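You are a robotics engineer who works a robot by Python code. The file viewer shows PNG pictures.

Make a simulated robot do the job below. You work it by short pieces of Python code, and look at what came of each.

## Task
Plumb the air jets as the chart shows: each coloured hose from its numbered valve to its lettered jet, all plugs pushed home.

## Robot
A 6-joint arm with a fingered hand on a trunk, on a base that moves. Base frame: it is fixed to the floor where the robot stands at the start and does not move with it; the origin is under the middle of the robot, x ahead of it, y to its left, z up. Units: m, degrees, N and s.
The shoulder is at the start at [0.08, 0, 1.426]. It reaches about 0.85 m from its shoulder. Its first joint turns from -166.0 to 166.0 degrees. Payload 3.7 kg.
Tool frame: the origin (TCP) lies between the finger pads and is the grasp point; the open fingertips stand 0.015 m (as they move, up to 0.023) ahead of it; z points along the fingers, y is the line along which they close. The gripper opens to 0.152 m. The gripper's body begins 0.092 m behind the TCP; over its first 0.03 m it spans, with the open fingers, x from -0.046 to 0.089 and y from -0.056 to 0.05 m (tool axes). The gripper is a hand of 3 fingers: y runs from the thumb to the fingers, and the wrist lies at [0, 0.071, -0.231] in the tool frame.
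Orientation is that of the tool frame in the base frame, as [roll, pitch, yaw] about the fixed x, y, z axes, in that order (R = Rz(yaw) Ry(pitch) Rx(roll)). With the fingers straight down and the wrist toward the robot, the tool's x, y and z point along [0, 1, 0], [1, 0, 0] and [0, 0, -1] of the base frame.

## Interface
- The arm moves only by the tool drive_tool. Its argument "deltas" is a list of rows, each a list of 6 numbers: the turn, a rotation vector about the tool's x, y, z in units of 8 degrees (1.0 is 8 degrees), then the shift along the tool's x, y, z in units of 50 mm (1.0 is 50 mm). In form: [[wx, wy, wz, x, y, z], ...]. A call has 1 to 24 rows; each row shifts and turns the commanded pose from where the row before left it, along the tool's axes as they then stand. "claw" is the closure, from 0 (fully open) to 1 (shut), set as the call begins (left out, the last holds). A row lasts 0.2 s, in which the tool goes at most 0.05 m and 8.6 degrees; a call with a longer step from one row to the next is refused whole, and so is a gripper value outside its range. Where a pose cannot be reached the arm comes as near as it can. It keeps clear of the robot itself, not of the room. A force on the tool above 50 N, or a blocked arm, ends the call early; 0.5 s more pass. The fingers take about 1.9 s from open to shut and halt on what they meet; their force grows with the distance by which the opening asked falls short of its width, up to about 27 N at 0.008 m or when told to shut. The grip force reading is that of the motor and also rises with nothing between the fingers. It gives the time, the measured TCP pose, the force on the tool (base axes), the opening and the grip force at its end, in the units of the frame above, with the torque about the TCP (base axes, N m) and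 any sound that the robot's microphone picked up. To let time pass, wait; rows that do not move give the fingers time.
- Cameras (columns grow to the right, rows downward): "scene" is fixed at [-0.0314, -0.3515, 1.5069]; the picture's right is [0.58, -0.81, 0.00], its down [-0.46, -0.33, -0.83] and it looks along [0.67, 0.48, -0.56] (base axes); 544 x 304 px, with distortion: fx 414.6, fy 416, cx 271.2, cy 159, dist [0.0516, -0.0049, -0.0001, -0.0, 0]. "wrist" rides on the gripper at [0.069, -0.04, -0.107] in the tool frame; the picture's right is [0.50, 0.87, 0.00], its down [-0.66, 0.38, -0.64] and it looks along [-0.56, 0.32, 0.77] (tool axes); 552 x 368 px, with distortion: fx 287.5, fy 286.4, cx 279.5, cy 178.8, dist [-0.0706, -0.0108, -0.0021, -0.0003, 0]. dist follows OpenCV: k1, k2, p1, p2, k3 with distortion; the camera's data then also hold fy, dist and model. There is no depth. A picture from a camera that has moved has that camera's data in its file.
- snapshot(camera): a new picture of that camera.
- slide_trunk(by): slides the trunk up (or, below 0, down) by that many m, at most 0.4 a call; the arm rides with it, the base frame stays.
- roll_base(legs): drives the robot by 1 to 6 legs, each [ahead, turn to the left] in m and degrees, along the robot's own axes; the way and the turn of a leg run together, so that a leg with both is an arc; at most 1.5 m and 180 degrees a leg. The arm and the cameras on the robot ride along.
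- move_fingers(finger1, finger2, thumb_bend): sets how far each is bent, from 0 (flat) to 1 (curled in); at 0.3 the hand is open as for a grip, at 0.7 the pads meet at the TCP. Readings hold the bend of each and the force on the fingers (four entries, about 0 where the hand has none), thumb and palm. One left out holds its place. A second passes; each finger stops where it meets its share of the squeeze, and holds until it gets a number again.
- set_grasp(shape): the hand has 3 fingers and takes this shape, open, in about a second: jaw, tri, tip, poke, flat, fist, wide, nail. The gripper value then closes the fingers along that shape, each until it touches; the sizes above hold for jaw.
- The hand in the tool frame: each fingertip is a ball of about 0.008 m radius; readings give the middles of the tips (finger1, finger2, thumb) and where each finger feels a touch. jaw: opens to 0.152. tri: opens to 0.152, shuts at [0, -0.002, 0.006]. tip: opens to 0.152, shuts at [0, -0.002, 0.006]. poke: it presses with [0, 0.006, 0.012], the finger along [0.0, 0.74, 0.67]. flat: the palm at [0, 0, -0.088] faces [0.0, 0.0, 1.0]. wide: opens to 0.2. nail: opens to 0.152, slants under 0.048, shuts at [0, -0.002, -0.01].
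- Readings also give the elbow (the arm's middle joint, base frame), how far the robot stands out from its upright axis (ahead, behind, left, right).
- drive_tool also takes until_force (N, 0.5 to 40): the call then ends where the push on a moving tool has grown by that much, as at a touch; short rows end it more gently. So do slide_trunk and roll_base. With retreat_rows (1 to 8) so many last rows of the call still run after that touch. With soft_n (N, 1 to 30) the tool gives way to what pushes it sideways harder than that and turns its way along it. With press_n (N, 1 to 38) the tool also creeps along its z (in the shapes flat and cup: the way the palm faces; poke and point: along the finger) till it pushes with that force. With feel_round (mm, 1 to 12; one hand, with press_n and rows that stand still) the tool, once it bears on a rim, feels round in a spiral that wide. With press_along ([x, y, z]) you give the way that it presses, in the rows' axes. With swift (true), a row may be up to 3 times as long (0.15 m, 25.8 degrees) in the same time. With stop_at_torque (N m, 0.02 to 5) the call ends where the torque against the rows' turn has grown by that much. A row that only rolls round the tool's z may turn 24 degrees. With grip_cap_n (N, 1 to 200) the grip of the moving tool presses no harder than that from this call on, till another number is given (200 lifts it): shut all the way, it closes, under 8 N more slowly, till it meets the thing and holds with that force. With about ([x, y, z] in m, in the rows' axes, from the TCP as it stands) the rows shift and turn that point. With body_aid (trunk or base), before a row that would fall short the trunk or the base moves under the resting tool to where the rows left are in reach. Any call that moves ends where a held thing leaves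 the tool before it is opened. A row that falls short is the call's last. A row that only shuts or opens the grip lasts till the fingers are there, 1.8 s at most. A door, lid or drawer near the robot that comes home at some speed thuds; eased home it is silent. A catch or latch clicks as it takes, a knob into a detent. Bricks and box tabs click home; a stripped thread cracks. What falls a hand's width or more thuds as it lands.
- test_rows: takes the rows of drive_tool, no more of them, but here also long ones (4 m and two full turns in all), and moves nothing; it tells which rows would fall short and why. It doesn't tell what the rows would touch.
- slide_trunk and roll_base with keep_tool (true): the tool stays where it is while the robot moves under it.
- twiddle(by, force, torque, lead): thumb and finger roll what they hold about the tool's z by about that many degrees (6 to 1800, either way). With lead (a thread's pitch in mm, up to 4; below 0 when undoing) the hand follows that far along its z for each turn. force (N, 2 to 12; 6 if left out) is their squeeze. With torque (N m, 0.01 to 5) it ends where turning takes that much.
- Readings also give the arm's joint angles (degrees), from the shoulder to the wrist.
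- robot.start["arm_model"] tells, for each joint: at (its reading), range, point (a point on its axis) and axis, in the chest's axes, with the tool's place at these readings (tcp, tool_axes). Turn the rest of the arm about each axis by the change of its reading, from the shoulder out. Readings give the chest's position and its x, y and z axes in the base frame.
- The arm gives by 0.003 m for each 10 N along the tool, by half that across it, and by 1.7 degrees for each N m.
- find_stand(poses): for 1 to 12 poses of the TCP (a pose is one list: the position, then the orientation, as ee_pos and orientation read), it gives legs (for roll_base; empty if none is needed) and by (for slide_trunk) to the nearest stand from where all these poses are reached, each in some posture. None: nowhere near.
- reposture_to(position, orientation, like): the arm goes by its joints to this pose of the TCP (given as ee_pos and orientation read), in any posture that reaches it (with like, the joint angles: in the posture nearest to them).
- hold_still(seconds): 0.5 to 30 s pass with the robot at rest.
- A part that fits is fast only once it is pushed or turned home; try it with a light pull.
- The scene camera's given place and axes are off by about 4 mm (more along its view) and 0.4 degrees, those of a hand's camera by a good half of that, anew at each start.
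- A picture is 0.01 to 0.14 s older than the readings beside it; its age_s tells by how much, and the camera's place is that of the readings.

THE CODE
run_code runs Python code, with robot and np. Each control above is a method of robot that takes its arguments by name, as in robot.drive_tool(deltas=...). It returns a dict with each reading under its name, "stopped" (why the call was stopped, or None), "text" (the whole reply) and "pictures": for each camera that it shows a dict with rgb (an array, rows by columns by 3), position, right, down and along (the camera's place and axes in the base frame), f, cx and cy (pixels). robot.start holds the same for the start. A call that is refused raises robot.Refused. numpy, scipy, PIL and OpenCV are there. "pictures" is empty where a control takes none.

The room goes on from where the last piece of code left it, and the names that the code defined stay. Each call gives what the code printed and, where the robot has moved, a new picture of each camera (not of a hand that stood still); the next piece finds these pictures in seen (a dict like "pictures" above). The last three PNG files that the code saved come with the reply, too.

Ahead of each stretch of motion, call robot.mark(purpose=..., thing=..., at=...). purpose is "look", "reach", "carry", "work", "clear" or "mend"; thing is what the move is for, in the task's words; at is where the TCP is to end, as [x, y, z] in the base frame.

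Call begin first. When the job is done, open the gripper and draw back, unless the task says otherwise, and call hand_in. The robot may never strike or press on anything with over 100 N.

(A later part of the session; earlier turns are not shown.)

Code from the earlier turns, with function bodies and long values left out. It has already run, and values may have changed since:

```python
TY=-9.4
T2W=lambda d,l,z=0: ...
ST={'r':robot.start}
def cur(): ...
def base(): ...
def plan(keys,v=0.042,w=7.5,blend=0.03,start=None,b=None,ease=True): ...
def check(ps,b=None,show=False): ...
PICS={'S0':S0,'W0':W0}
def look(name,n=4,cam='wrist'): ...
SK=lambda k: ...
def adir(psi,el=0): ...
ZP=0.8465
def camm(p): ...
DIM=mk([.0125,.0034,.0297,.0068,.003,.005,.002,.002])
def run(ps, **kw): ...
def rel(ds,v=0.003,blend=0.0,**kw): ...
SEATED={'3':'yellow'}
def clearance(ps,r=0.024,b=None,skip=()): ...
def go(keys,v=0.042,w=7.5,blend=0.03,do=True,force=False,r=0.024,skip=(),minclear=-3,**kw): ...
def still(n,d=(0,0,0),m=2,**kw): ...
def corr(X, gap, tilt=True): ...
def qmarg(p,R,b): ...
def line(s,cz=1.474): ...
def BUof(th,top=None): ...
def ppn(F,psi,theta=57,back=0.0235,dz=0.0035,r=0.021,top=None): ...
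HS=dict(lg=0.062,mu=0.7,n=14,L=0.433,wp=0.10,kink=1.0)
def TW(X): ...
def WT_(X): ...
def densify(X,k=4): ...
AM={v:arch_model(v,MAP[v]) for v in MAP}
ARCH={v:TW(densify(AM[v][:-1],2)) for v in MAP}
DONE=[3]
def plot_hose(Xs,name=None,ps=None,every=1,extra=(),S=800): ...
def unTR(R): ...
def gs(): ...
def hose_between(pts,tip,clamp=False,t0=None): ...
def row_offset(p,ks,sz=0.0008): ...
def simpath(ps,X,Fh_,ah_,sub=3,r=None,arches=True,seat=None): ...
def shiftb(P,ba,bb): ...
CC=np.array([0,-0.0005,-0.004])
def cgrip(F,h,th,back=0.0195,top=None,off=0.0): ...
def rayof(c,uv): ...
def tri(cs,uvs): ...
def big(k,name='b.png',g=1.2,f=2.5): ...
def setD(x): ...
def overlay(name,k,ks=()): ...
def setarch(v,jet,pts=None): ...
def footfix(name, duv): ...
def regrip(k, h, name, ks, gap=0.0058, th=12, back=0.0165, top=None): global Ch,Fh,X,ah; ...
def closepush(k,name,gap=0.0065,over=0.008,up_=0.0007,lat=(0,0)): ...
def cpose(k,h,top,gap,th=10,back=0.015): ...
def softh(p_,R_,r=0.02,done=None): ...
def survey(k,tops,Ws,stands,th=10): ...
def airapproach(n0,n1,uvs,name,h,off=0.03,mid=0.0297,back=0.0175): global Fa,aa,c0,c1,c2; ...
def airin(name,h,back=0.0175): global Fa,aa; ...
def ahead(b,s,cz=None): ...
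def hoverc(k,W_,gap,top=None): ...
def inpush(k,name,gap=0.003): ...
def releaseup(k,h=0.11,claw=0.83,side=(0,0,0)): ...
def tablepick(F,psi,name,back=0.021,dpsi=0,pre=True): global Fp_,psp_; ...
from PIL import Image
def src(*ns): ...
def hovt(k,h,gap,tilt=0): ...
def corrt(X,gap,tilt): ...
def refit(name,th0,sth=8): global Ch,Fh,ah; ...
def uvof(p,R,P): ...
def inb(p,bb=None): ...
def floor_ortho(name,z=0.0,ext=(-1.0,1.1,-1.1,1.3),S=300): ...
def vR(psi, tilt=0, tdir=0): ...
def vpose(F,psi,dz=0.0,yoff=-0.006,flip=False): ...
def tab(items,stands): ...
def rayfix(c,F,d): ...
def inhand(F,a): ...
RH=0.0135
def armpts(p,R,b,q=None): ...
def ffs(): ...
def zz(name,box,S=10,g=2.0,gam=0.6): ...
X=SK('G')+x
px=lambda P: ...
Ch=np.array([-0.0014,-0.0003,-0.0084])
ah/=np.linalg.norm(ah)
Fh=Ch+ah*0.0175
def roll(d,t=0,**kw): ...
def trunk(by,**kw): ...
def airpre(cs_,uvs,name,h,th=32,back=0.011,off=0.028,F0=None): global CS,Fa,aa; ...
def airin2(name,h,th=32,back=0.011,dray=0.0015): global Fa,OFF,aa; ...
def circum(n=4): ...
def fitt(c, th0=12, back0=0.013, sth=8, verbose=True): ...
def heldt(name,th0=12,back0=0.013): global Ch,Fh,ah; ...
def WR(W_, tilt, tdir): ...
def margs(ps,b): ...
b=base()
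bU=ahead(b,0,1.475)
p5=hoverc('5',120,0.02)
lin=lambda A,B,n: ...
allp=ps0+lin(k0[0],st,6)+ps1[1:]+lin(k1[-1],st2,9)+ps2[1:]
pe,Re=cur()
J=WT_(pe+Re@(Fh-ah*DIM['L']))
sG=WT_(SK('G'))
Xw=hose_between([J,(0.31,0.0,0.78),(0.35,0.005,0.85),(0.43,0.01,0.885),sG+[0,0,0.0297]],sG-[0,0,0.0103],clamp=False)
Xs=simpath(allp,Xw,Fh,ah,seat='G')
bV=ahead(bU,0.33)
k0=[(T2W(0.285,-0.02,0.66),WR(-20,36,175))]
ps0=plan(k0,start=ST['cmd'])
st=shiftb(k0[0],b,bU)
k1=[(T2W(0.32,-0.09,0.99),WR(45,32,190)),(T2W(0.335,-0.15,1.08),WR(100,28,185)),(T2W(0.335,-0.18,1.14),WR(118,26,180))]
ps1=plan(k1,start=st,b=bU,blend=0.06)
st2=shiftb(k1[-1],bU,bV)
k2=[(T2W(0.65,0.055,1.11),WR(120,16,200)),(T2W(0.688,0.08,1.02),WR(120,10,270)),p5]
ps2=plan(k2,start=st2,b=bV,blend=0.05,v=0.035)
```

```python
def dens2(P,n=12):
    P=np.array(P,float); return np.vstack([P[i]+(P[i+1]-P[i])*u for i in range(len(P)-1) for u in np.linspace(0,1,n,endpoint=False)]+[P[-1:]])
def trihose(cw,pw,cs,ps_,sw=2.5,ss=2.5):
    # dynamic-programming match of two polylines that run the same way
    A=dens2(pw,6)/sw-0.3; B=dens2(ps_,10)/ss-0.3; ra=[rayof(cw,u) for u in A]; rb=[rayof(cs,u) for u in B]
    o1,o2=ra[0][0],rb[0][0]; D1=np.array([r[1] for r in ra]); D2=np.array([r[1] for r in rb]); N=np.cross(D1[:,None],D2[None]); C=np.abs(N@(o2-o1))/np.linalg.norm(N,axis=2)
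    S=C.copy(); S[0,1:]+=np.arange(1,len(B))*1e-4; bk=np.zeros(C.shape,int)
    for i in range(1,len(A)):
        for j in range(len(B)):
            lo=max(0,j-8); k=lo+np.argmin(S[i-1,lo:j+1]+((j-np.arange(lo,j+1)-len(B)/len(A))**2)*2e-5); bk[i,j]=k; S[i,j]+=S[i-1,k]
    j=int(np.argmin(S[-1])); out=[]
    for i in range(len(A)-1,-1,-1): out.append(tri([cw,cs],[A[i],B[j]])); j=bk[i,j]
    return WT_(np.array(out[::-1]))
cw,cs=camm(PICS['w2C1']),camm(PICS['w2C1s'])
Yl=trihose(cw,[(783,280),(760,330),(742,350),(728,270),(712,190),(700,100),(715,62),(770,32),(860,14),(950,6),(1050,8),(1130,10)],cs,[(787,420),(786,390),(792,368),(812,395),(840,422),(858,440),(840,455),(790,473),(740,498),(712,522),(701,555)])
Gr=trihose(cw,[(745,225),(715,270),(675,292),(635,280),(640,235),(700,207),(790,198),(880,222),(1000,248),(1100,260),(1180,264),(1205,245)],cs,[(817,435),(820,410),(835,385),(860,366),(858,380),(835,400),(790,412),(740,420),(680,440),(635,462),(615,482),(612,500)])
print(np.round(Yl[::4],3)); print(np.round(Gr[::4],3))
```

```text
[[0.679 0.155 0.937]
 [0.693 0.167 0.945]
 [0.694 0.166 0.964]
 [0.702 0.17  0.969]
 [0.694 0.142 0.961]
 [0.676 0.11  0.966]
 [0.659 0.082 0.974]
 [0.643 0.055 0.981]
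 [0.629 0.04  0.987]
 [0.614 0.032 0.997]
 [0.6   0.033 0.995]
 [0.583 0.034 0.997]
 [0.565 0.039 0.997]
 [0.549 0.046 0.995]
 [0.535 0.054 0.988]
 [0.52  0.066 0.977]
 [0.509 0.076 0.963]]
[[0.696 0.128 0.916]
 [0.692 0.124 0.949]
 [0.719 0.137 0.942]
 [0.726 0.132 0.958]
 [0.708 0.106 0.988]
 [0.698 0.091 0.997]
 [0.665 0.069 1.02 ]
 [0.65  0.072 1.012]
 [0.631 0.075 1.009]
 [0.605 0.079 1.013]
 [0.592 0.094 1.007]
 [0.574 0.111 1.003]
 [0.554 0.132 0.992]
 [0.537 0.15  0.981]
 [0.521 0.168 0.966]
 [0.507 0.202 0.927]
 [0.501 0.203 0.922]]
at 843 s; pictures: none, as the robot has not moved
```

```python
def setreal(v,jet,P):
    s1=WT_(SK(str(v))); s2=WT_(SK(jet)); Q=np.vstack([s1+[0,0,0.03],P,s2+[0,0,0.03]]); AM[v]=Q; ARCH[v]=TW(densify(Q,2))
setreal(3,'E',Yl[4::3]); setreal(4,'B',Gr[2::3])
heldt('w2C2',14,0.011); b=base(); p5=hoverc('5',120,0.02)
k2=[(T2W(0.66,0.02,1.10),WR(120,16,220)),(T2W(0.71,0.035,1.02),WR(120,12,290)),(T2W(0.703,0.078,0.955),p5[1]),p5]
ps2=go(k2,v=0.025,blend=0.03,r=RH,do=False); print(margs(ps2,b)); print([softh(p,R,RH) for p,R in ps2])
r=run(ps2,until_force=7); gs(); look('w2C3s',cam='scene'); big('w2C3s','b.png',g=1.3); look('w2C3',8); big('w2C3','a.png',g=1.5)
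```

```text
centre [ 1.5  1.3 -8. ] back 13.2 theta 9.9 ntilt -3.4 off -0.1 0.1 sc 1.40 tip [-0.3 -3.9 21.7]
rows 14 margin 10 maxstep 11 minJ6 68 end [  57.   35.   50.  -26.  -68. -127.] | every row is in reach | {'plugs': (17, 'th')}
[6, 10, 17, 21, 22, 23, 25, 27, 30, 32, 34, 37, 41, 39, 37]
['', '', '', '', '', '', '', '', '', '', '', '4:f15', '3:f15 4:f110', '3:f11 4:palm6', '3:f10 4:palm10']
t 855.7 pos [0.7069, -0.0201, 0.9159] ori [170.1, -3.7, -159.2] F [-0.8, -0.7, 0.3] ff [15.0, 15.5, 13.6, 0.1] chz 1.4703 stop  []
[15.0, 15.5, 13.6] [[12.3, 6.2, -9.6], [-9.4, 5.8, -10.1], [0.7, -10.8, -11.8]] [[7.7, 2.5, -7.7], [-5.6, 4.2, -8.3], [-0.1, -6.4, -6.3]]
at 856 s; pictures: scene, wrist, b.png, a.png
```

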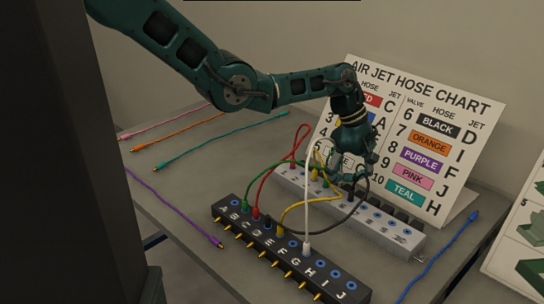

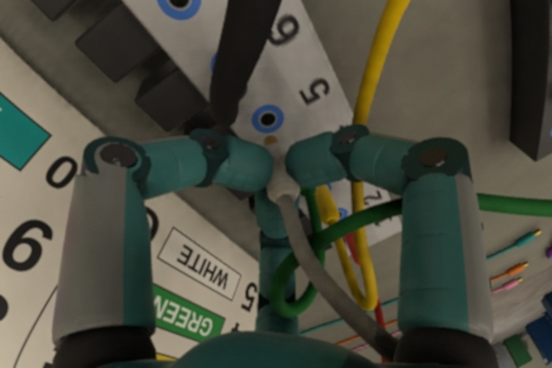

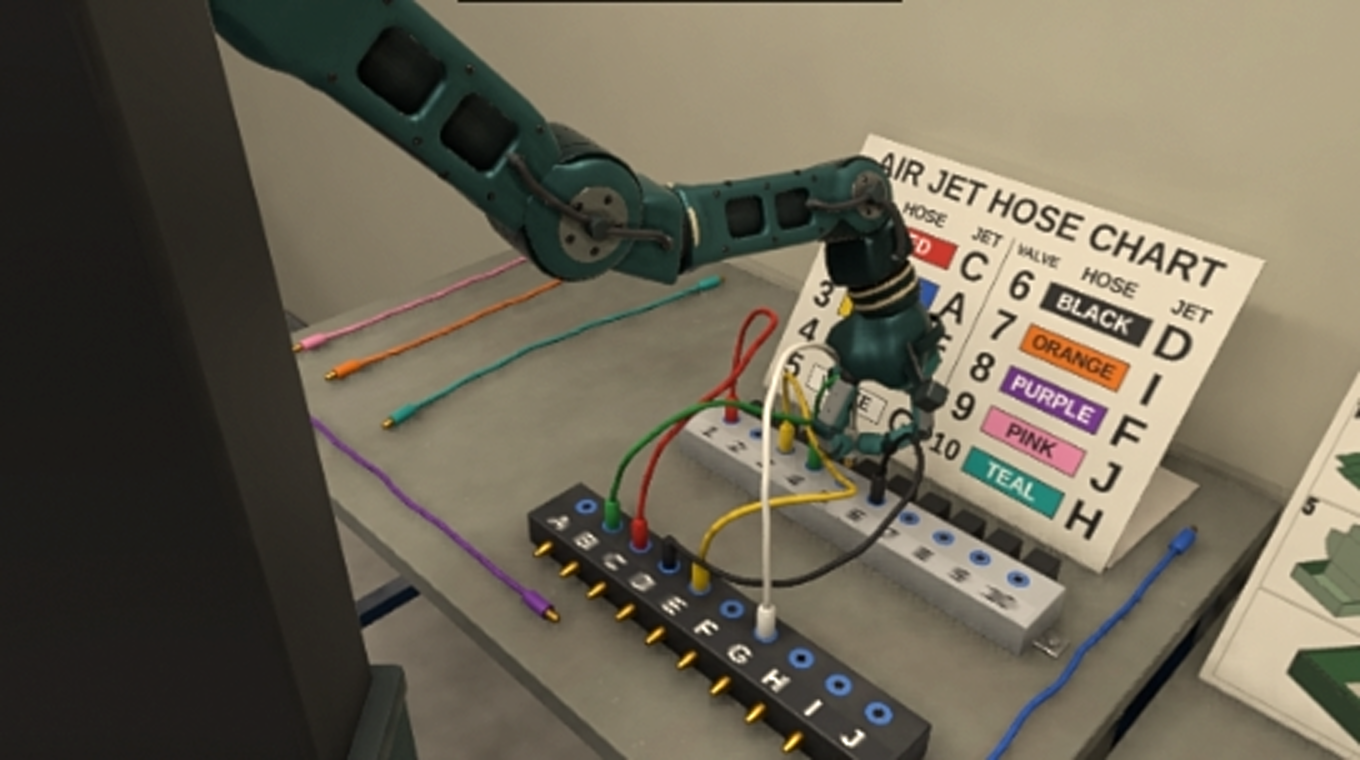

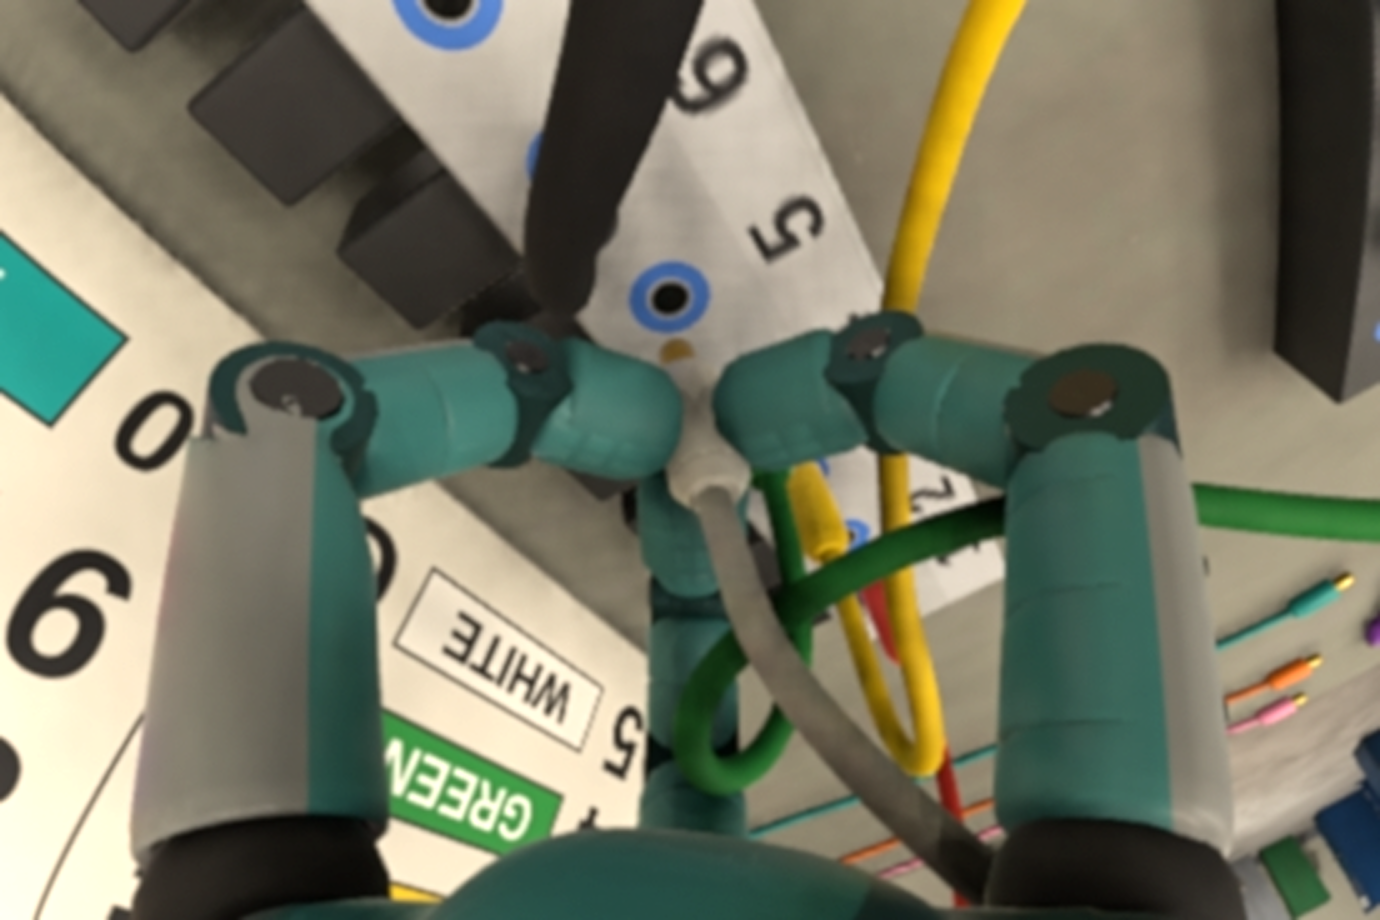

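```python
def sockt(name,k,ks,th0=11,back0=0.013,new=True,fit=True):
    global Fh,ah,Ch,X
    c=camm(look(name,10) if new else PICS[name])
    if fit: Fh,ah,Ch=fitt(c,th0,back0,sth=6)
    x,v=row_offset(c,ks); X=SK(k)+x; print('row',np.round(x*1e3,1),round(v,2)); overlay(name,k,[j for j in ks if j!=k])
sockt('w2C3','5',['5','7'],new=False)
robot.mark(purpose='work',thing='white hose, plug into valve 5',at=[float(v) for v in X+[0,0,0.008]])
go([corr(X,0.003)],v=0.008,w=4,r=RH); gs(); sockt('w2C4','5',['5','7'],fit=False)
```

```text
centre [ 1.2  1.1 -7.7] back 13.2 theta 9.4 ntilt -2.9 off 0.2 0.2 sc 1.38 tip [-0.1 -3.6 21.8]
row [ 0.7  2.1 -0.1] 0.78
tip rel [ 2.2 -0.  18.5] tilt 0.9
rows 2 margin 45 maxstep 2 minJ6 65 end [  58.   34.   49.  -26.  -65. -126.] | every row is in reach | {'valves': (26, 'th'), 'plugs': (5, 'th')}
t 856.8 pos [0.7046, -0.0215, 0.8984] ori [170.4, -3.1, -159.1] F [0.7, -1.4, 0.7] ff [15.1, 15.5, 13.4, 0.1] chz 1.4703 stop  []
[15.1, 15.5, 13.4] [[12.3, 6.2, -9.6], [-9.4, 5.8, -10.1], [0.7, -10.8, -11.8]] [[8.7, 3.5, -8.0], [-5.0, 3.3, -8.3], [0.5, -6.1, -6.0]]
row [ 1.   1.3 -0. ] 0.51
tip rel [-0.2 -0.7  0.9] tilt 0.3
at 857 s; pictures: scene, wrist, a.png
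```

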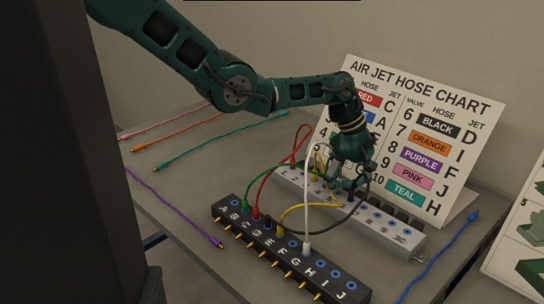

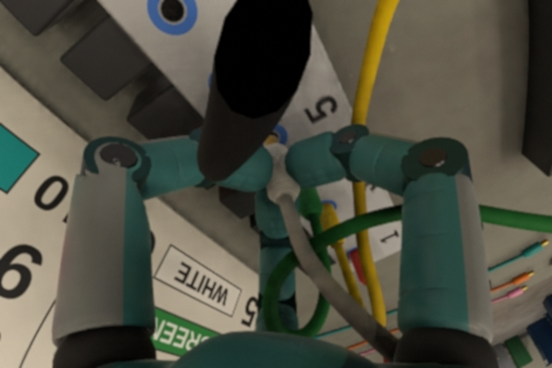

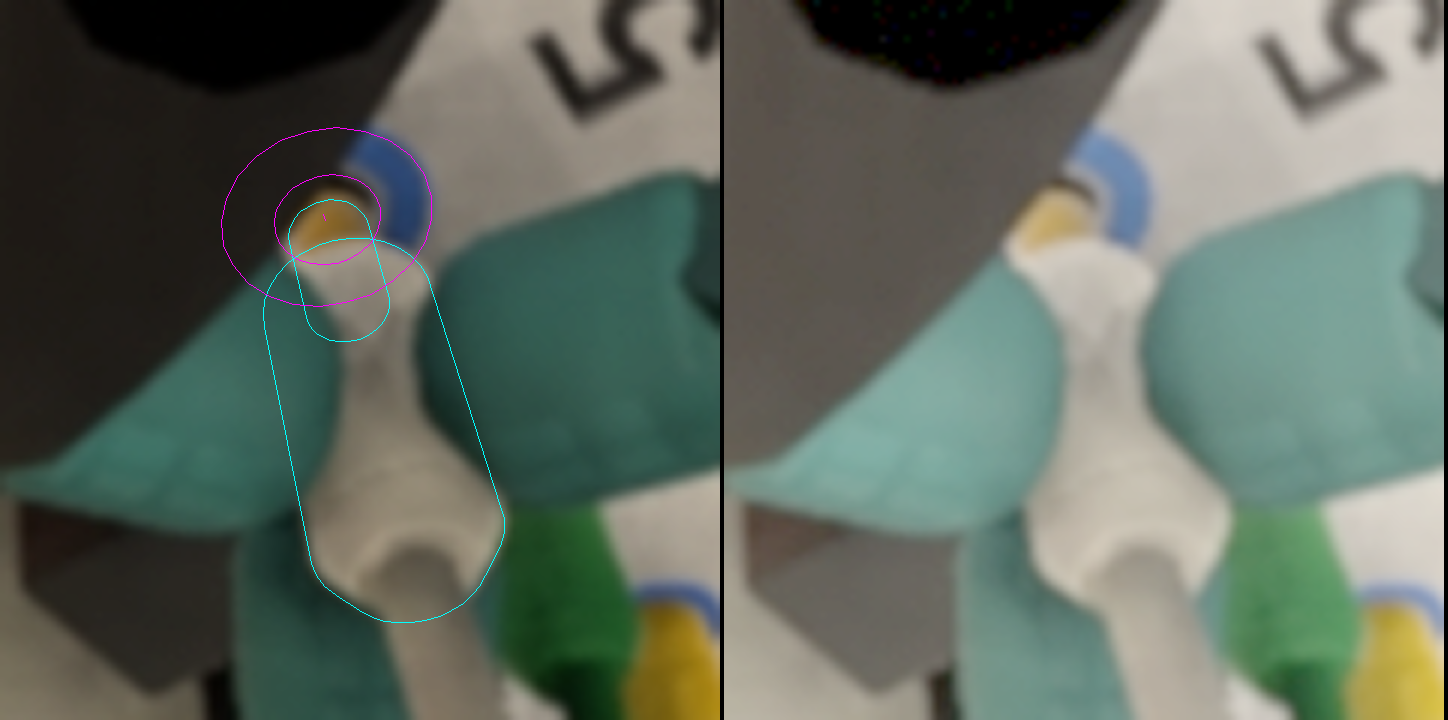

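```python
def inpush2(k,name,d0=(0,0),push=True):
    pe,Re=cur(); gap=(pe+Re@(Fh+ah*DIM['lb'])-X)[2]
    r=rel([(d0[0],d0[1],-min(0.001,max(gap,0))),(d0[0],d0[1],-gap-0.0085)],v=0.002,until_force=5); pe,Re=cur(); dz=(pe+Re@(Fh+ah*DIM['lb'])-X)[2]; print('tip depth %.1f'%(dz*1e3)); sn=False
    if dz<-0.004 and push:
        r=rel([(0,0,-(0.013+dz)-0.0095)],v=0.002,until_force=26,claw=1.0,grip_cap_n=200); sn='snap' in r['text']
    gs(); print(sn); look(name,8); overlay(name,k); return sn
ok=inpush2('5','w2C5',(0.0002,0.0004))
```

```text
t 858.1 pos [0.7043, -0.0203, 0.8923] ori [170.4, -3.0, -159.2] F [0.0, 1.2, 3.7] ff [15.6, 16.3, 13.4, 0.1] chz 1.4716 stop  []
tip depth -5.2
t 860.1 pos [0.7032, -0.0204, 0.8819] ori [170.9, -2.6, -159.2] F [-3.2, 2.4, 19.4] ff [26.9, 26.7, 26.6, 0.0] chz 1.4721 stop  ['heard: snap']
[26.9, 26.7, 26.6] [[12.0, 7.1, -10.7], [-9.2, 5.6, -11.5], [0.7, -10.8, -11.8]] [[7.5, 3.1, -5.8], [-4.0, 5.0, -6.3], [0.2, -5.9, -7.6]]
True
tip rel [ -1.3   0.2 -15.6] tilt 0.4
at 860 s; pictures: scene, wrist, a.png
```

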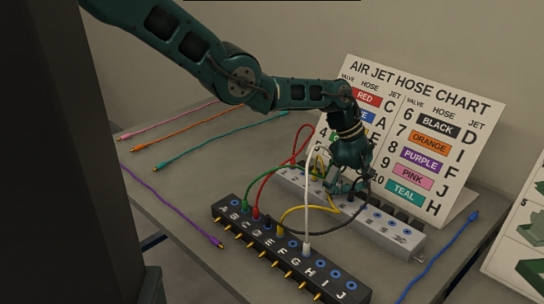

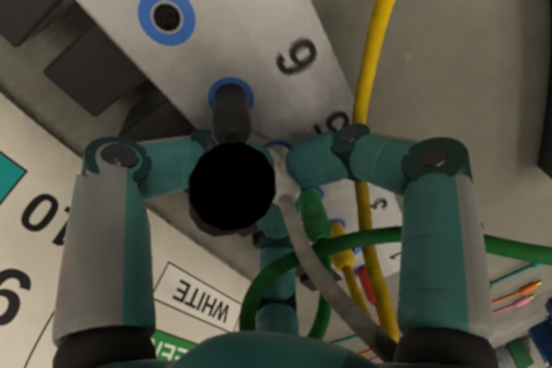

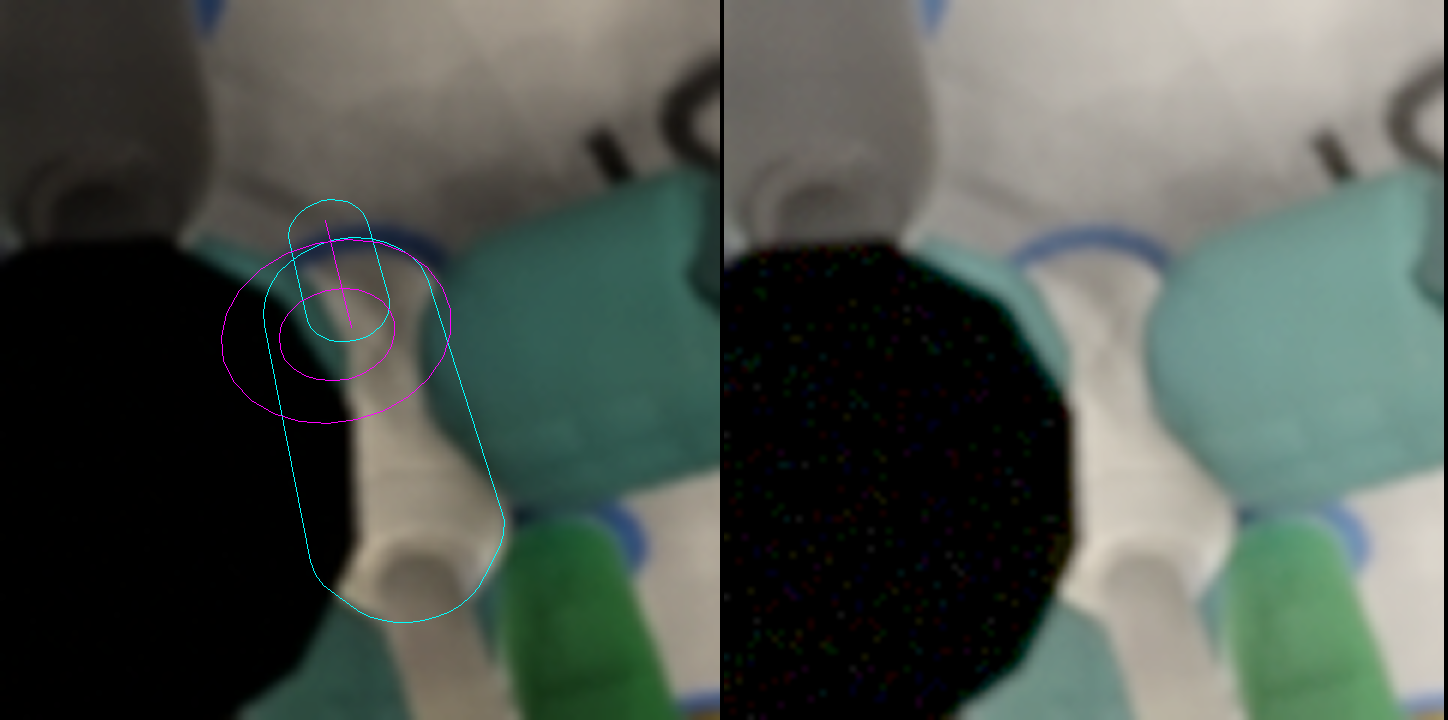

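```python
SEATED['5']='white'; ST['top']='th'
def agrip(F,a,th,back=0.012,side=None):
    # end-on grip of a plug with axis a (world); the hand is turned by th toward `side` (default: up), thumb on that side
    side=np.array([0,0,1.]) if side is None else side; u=side-a*(side@a); u/=np.linalg.norm(u)
    at=BUof(th,'th')[0]; bt_=np.array([0,0,-1.]); bt_=bt_-at*(bt_@at); bt_/=np.linalg.norm(bt_)
    R_=np.array([a,u,np.cross(a,u)]).T@np.array([at,bt_,np.cross(at,bt_)]); Ft=CC+at*back
    return F-R_@Ft,R_,Ft,at
def adn(az,dn): return np.r_[adir(az+TY)[:2]*np.cos(np.radians(dn)),-np.sin(np.radians(dn))]
items=[('pick57',ppn(T2W(0.404,0.671,ZP),90+TY,57,0.0215,top='th')),('drag57',ppn(T2W(0.404,0.87,0.82),90+TY,57,0.0215,top='th'))]
for dn in (35,55,80):
    items.append(('air dn%d'%dn,agrip(T2W(0.404,0.865,0.785),adn(90,dn),25,side=T2W(0,1,1))[:2]))
items.append(('F240',cpose('F',60,'th',0,10)))
tab(items,[(-0.28,1.3),(-0.15,1.3),(-0.05,1.3),(-0.05,1.4),(-0.05,1.474),(0.05,1.4),(0.05,1.474)])
survey('F',['th'],[120,180,240],[line(-0.29),line(-0.2),line(-0.15)])
```

```text
s-0.28 z1.30   s-0.15 z1.30   s-0.05 z1.30   s-0.05 z1.40   s-0.05 z1.47   s 0.05 z1.40   s 0.05 z1.47   
pick57                    -99             42  -46  123   22  -49  131   23  -37  104   29  -35   71    3  -34  107    8  -31   76  {'table': (0, 'f1')}
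drag57                    -99            -99             32  -23  108  -99            -99             35  -16   77  -99            {'table': (13, 'f1')}
air dn35                  -99            -99             15  -21   87  -99            -99             17  -19   49  -99            {'table': (1, 'f1')}
air dn55                  -99            -99            -99            -99            -99            -99            -99            {'table': (24, 'f1')}
air dn80                  -99            -99            -99            -99            -99            -99            -99            {}
F240                        6 -109  129   -7 -122  122  -16 -131  112    1 -114   97   15 -100   88   -7 -122   82    6 -109   73  {'jets': (21, 'th'), 'plugs': (4, 'th')}
th W 120   28   42   24   67  -27  -78 -113|  27   51   12   85  -25  -79 -124|  23   58    7   92  -22  -78 -131 (2, 'th') None 3:palm9 6:th6
th W 180   -7   45   20   72   -0  -63 -179|   2   56   10   88    5  -68  170|   8   63    5   94    9  -70  162 (1, 'f1') None 3:palm20 6:f29
th W 240   29   49   23   67   27  -78  114|  19   59   13   83   29  -87  108|  15   66    9   88   30  -92  102 (2, 'th') None 3:palm12 6:f13 4:cam-2
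at 860 s; pictures: none, as the robot has not moved
```

```python
items=[('pick57',ppn(T2W(0.404,0.671,ZP),90+TY,57,0.0215,top='th')),('drag57',ppn(T2W(0.404,0.865,0.82),90+TY,57,0.0215,top='th'))]
for dn,th in ((30,25),(45,15),(45,25),(60,15),(60,25),(85,-25)):
    P=agrip(T2W(0.404,0.86,0.785),adn(90,dn),abs(th),side=T2W(0,1,1))[:2] if th>0 else cgrip(T2W(0.404,0.85,0.765),180,25,0.012)[:2]
    items.append(('air dn%d th%d'%(dn,th),P))
tab(items,[(-0.05,1.22),(-0.05,1.15),(0.03,1.22),(0.03,1.28),(0.1,1.22),(0.1,1.28),(0.1,1.35)])
P=items[0][1]; print(np.round(WT_(np.array(armpts(*P,line(0.03,1.22)))),3))
```

```text
s-0.05 z1.22   s-0.05 z1.15   s 0.03 z1.22   s 0.03 z1.28   s 0.10 z1.22   s 0.10 z1.28   s 0.10 z1.35   
pick57                     26  -61  146   16  -74  156   12  -62  149    7  -51  139   -2  -58  152   -6  -46  140   -7  -35  123  {'table': (0, 'f1')}
drag57                     31  -36  141   20  -47  152   18  -42  154   28  -32  144    9  -45  163   16  -33  156   28  -20  138  {'table': (9, 'f1')}
air dn30 th25              43  -30  129   26  -41  146   26  -34  146   38  -24  129   14  -36  158   26  -25  146   28  -14  106  {'table': (-9, 'f1')}
air dn45 th15              34  -34  138   22  -46  150   19  -40  153   31  -30  141   10  -43  162   17  -32  155   30  -18  133  {'table': (-3, 'f1')}
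air dn45 th25              25  -41  147   17  -54  155   13  -51  159   19  -40  153    5  -56  167    9  -44  163   17  -29  155  {'table': (9, 'f1')}
air dn60 th15              22  -44  150   15  -57  157   11  -56  161   15  -44  157    4  -62  168    7  -50  165   12  -35  160  {'table': (16, 'f1')}
air dn60 th25               8  -40  150   14  -59  158    8  -63  164   11  -51  161    2  -71  170    4  -60  168    7  -44  165  {'table': (23, 'f1')}
air dn85 th-25            -99            -99            -99            -99             12 -103   88   26  -89   84  -99            {'table': (-1, 'f2')}
[[0.275 0.281 1.22 ]
 [0.276 0.282 0.877]
 [0.404 0.476 1.002]]
at 860 s; pictures: none, as the robot has not moved
```

```python
b=base()
items=[('pick57',ppn(T2W(0.404,0.671,ZP),90+TY,57,0.0215,top='th')),('drag57',ppn(T2W(0.404,0.865,0.81),90+TY,57,0.0215,top='th')),('air55',agrip(T2W(0.404,0.865,0.765),adn(90,55),22,side=T2W(0,1,1))[:2]),('air65',agrip(T2W(0.404,0.855,0.755),adn(90,65),20,side=T2W(0,1,1))[:2])]
for cz in (1.2,1.24,1.27):
  for ds in (0,0.04):
    bb=ahead(b,ds,cz); print(cz,ds,[(round(qmarg(*P,bb)[0]),clearance([P],0.022,bb).get('table'),np.round(WT_(armpts(*P,bb)[1]),2).tolist() if qmarg(*P,bb)[1] is not None else None) for n,P in items])
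pe,Re=cur(); pc,Rc0=ST['cmd']; base_=pe+[0,0,0.0008]; top_=T2W(0.68,0.02,1.10)
robot.mark(purpose='clear',thing='white hose, plug in valve 5',at=[float(x) for x in top_])
run([(pc,Rc0),(base_,Rc0)]+[(base_+[0,0,0.008*u],Rc0) for u in (0.1,0.5,1)],claw=0.83,grip_cap_n=200); gs()
go([(base_+[0,0,0.038],Rc0),(T2W(0.706,0.065,0.975),Rc0),(T2W(0.71,0.03,1.03),WR(120,12,290)),(top_,WR(120,18,220))],v=0.022,r=0.022,skip=('5',),blend=0.02,minclear=-6)
look('w2Rs',cam='scene'); big('w2Rs','b.png',g=1.3); look('w2R'); big('w2R','a.png',g=1.3)
```

```text
1.2 0 [(23, (0, 'f1'), [0.27, 0.29, 0.87]), (28, (4, 'f1'), [0.3, 0.43, 0.93]), (21, (20, 'f1'), [0.31, 0.49, 1.0]), (19, (20, 'f1'), [0.32, 0.51, 1.04])]
1.2 0.04 [(19, (0, 'f1'), [0.28, 0.29, 0.86]), (22, (4, 'f1'), [0.31, 0.43, 0.91]), (14, (20, 'f1'), [0.32, 0.49, 0.96]), (12, (20, 'f1'), [0.33, 0.51, 0.98])]
1.24 0 [(24, (0, 'f1'), [0.26, 0.28, 0.9]), (38, (4, 'f1'), [0.3, 0.43, 0.97]), (20, (20, 'f1'), [0.32, 0.5, 1.05]), (-99, (20, 'f1'), None)]
1.24 0.04 [(16, (0, 'f1'), [0.26, 0.28, 0.9]), (29, (4, 'f1'), [0.31, 0.42, 0.95]), (18, (20, 'f1'), [0.32, 0.49, 1.0]), (16, (20, 'f1'), [0.33, 0.51, 1.02])]
1.27 0 [(22, (0, 'f1'), [0.25, 0.27, 0.93]), (44, (4, 'f1'), [0.3, 0.43, 1.0]), (-99, (20, 'f1'), None), (-99, (20, 'f1'), None)]
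1.27 0.04 [(14, (0, 'f1'), [0.26, 0.27, 0.93]), (36, (4, 'f1'), [0.31, 0.42, 0.98]), (22, (20, 'f1'), [0.32, 0.49, 1.03]), (20, (20, 'f1'), [0.33, 0.52, 1.06])]
t 861.3 pos [0.7049, -0.0194, 0.8902] ori [170.5, -2.9, -159.2] F [0.8, -0.5, -0.2] ff [0.1, 0.0, 0.0, 0.1] chz 1.471 stop  []
[0.1, 0.0, 0.0] [[21.0, 11.3, -9.5], [-19.4, 10.7, -8.9], [-0.5, -20.9, -9.1]] []
rows 12 margin 26 maxstep 11 minJ6 62 end [  73.   28.  102.   -7.  -89. -144.] | every row is in reach | {'valves': (25, 'th'), 'plugs': (7, 'th')}
t 864.9 pos [0.677, -0.0898, 1.1011] ori [176.5, 17.4, -160.1] F [-1.0, 0.8, -0.8] ff [0.0, 0.0, 0.0, 0.0] chz 1.471 stop  ['heard: pop']
at 865 s; pictures: scene, wrist, b.png, a.png
```

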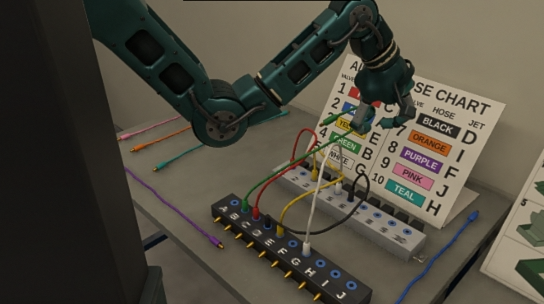

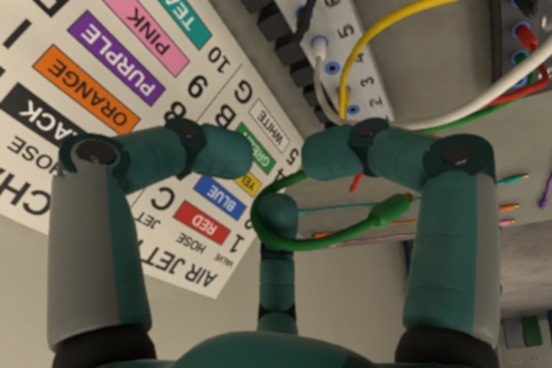

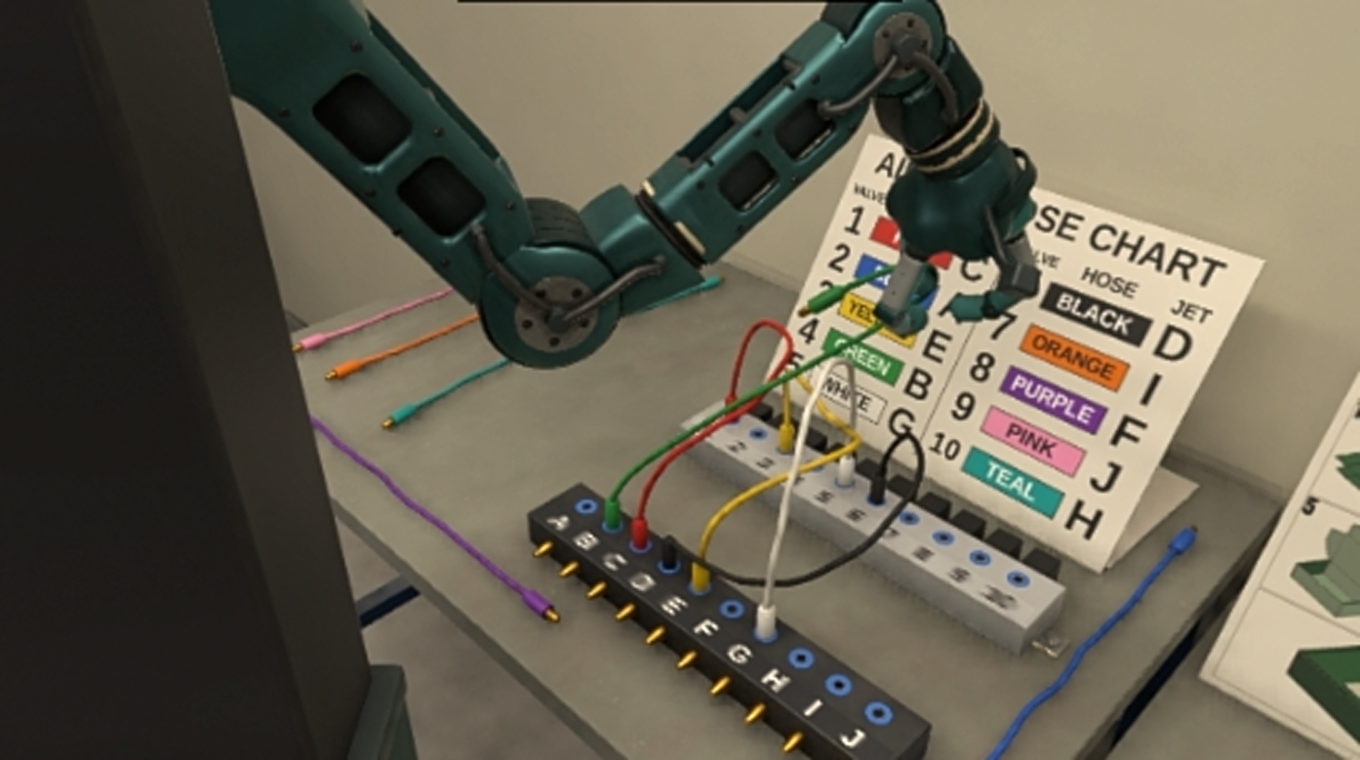

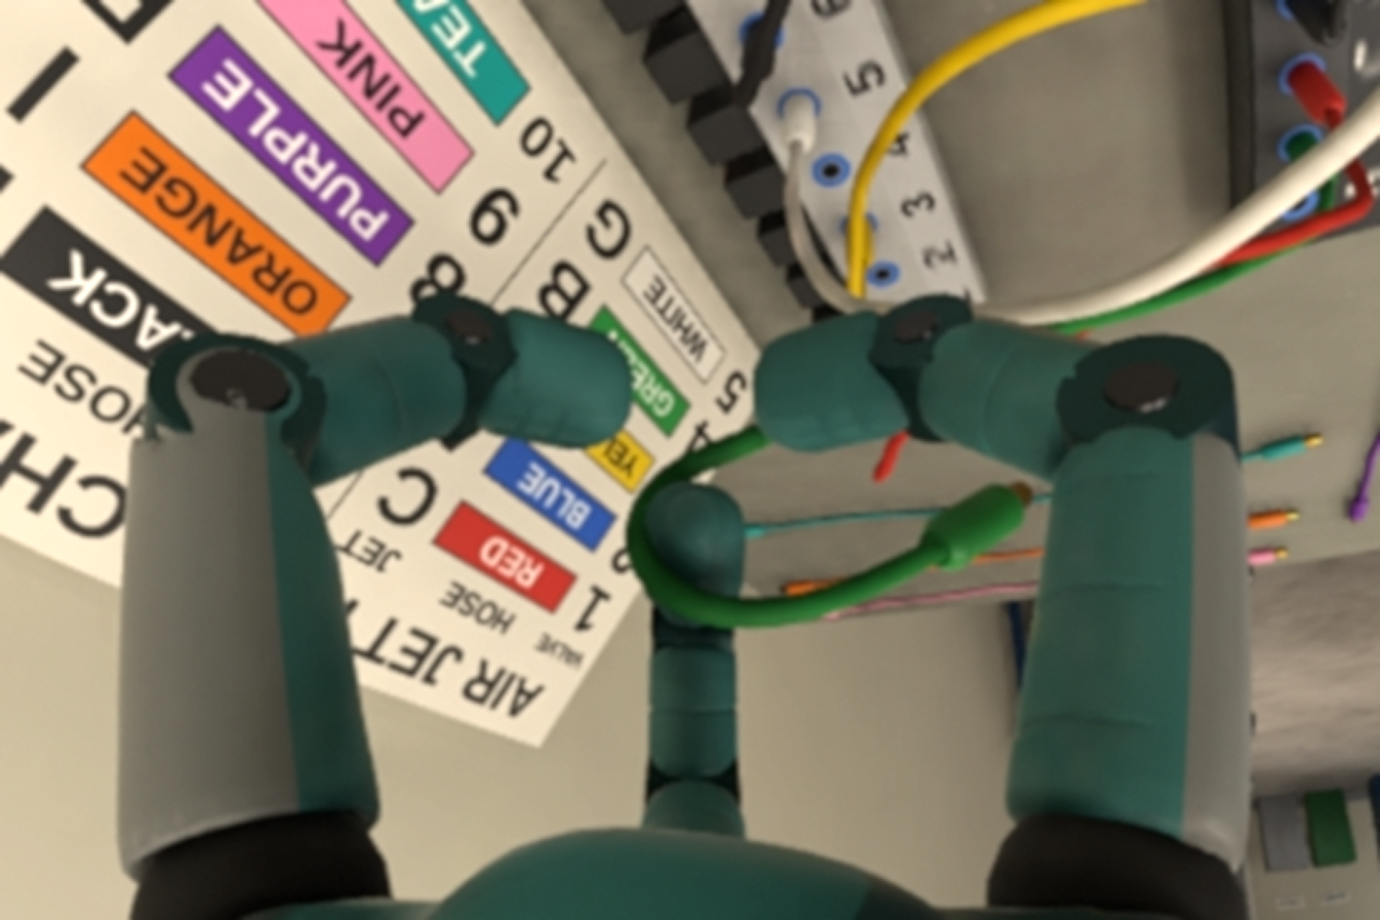

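```python
SEATED.pop('4'); DONE.remove(4)
robot.mark(purpose='mend',thing='green hose, pulled out of valve 4',at=[float(x) for x in T2W(0.29,0.24,0.80)])
still(6,claw=1.0,grip_cap_n=5); gs(); look('gm0'); big('gm0','a.png',g=1.3); look('gm0s',n=8,cam='scene'); Image.fromarray(zz('gm0s',(225,90,425,270),6,1.3,0.8)).save('b.png')
```

```text
t 867.0 pos [0.6766, -0.0897, 1.1013] ori [176.5, 17.4, -160.1] F [-0.9, 0.8, -0.7] ff [0.0, 0.1, 0.1, 0.0] chz 1.471 stop  ['mean force: [-0.44, 0.62, -0.82]']
[0.0, 0.1, 0.1] [[6.1, 4.2, -7.8], [-5.7, 4.4, -6.5], [0.0, -6.0, -7.5]] []
at 868 s; pictures: scene, wrist, a.png, b.png
```

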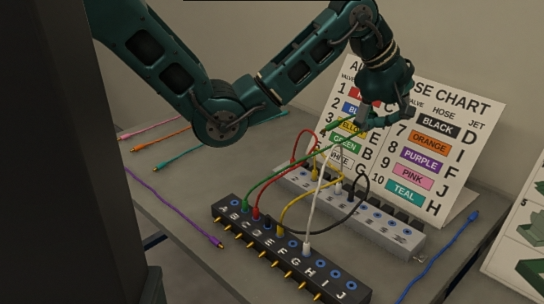

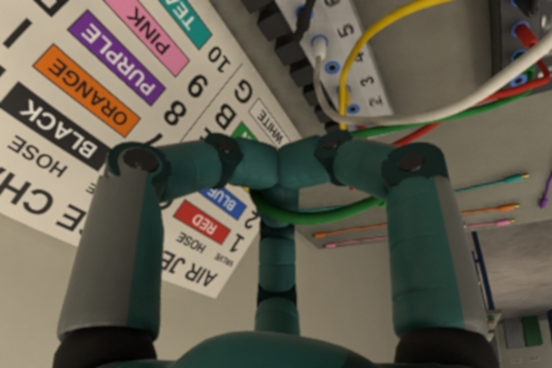

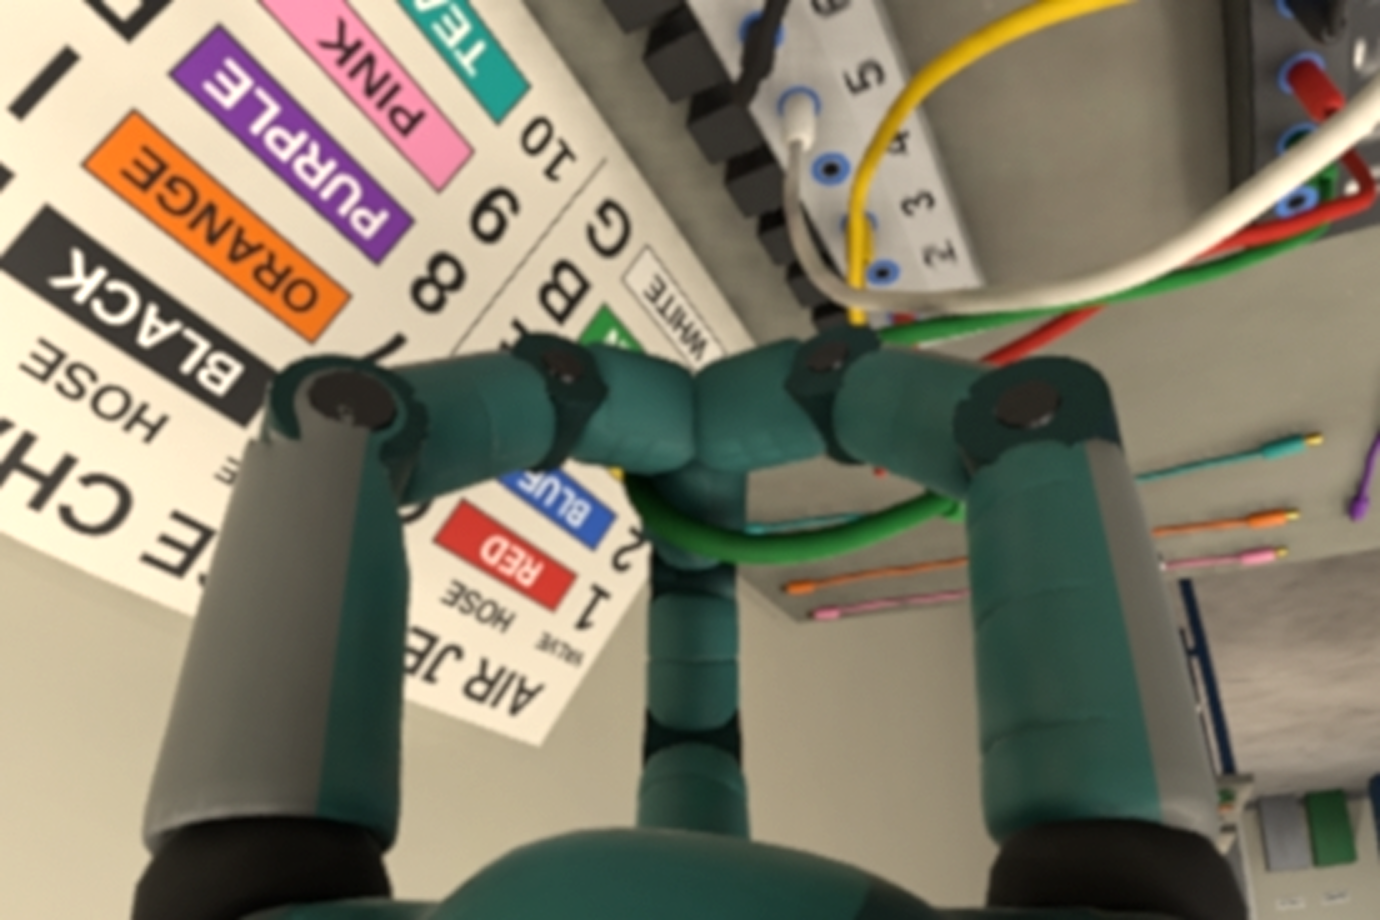

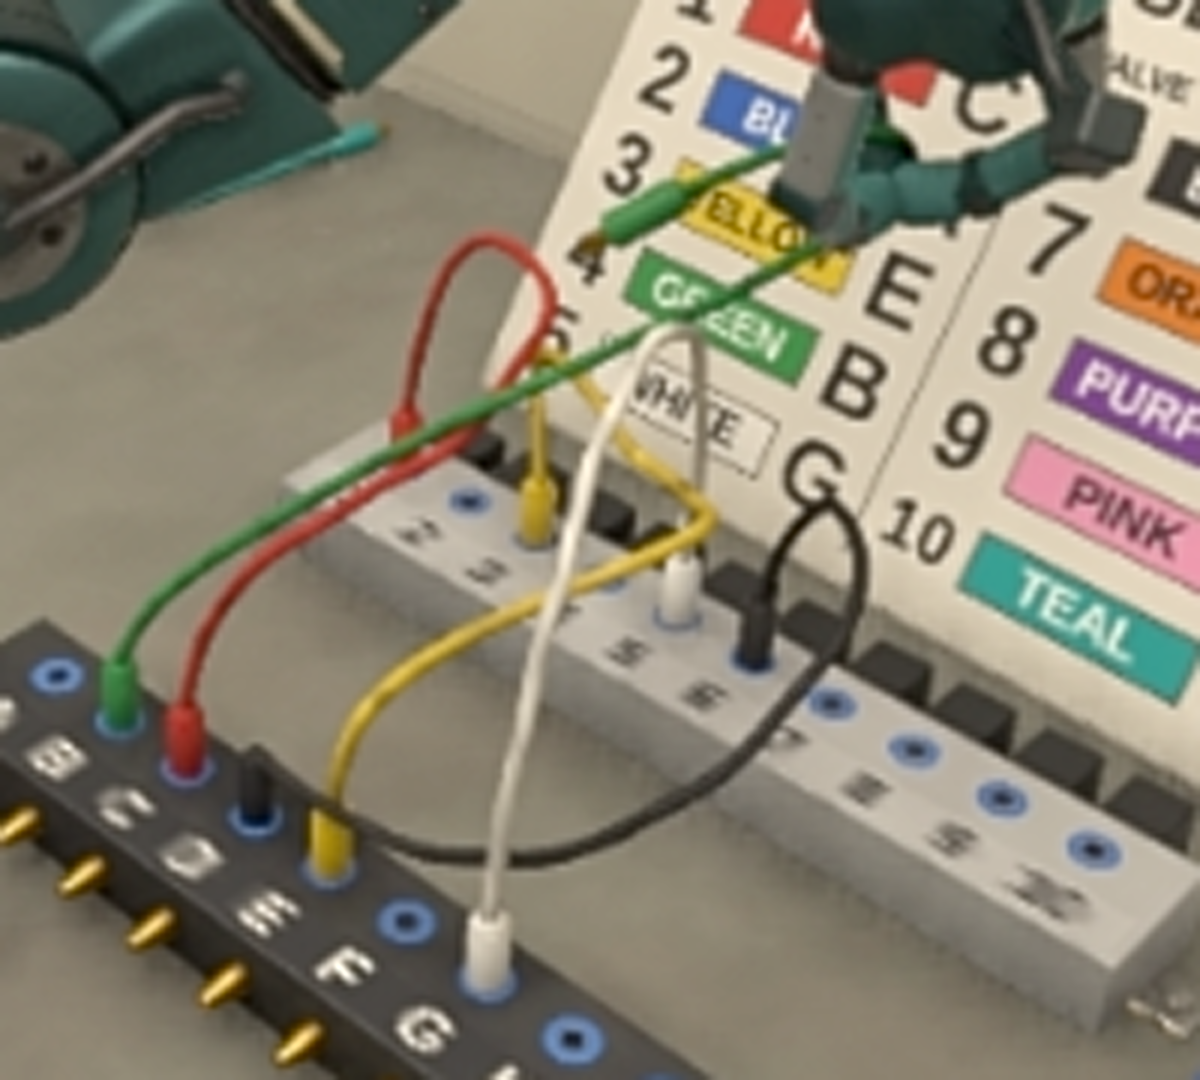

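```python
print(cur()); print(base()); print(ST.keys())
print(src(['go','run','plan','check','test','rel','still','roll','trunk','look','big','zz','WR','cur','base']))
```

```text
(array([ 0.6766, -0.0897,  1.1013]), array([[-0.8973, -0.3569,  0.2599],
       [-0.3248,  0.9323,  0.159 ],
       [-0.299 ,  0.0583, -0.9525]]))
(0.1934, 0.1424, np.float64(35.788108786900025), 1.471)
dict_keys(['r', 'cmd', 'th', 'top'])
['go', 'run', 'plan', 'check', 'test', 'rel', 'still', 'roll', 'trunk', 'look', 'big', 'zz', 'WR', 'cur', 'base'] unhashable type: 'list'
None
at 868 s; pictures: none, as the robot has not moved
```

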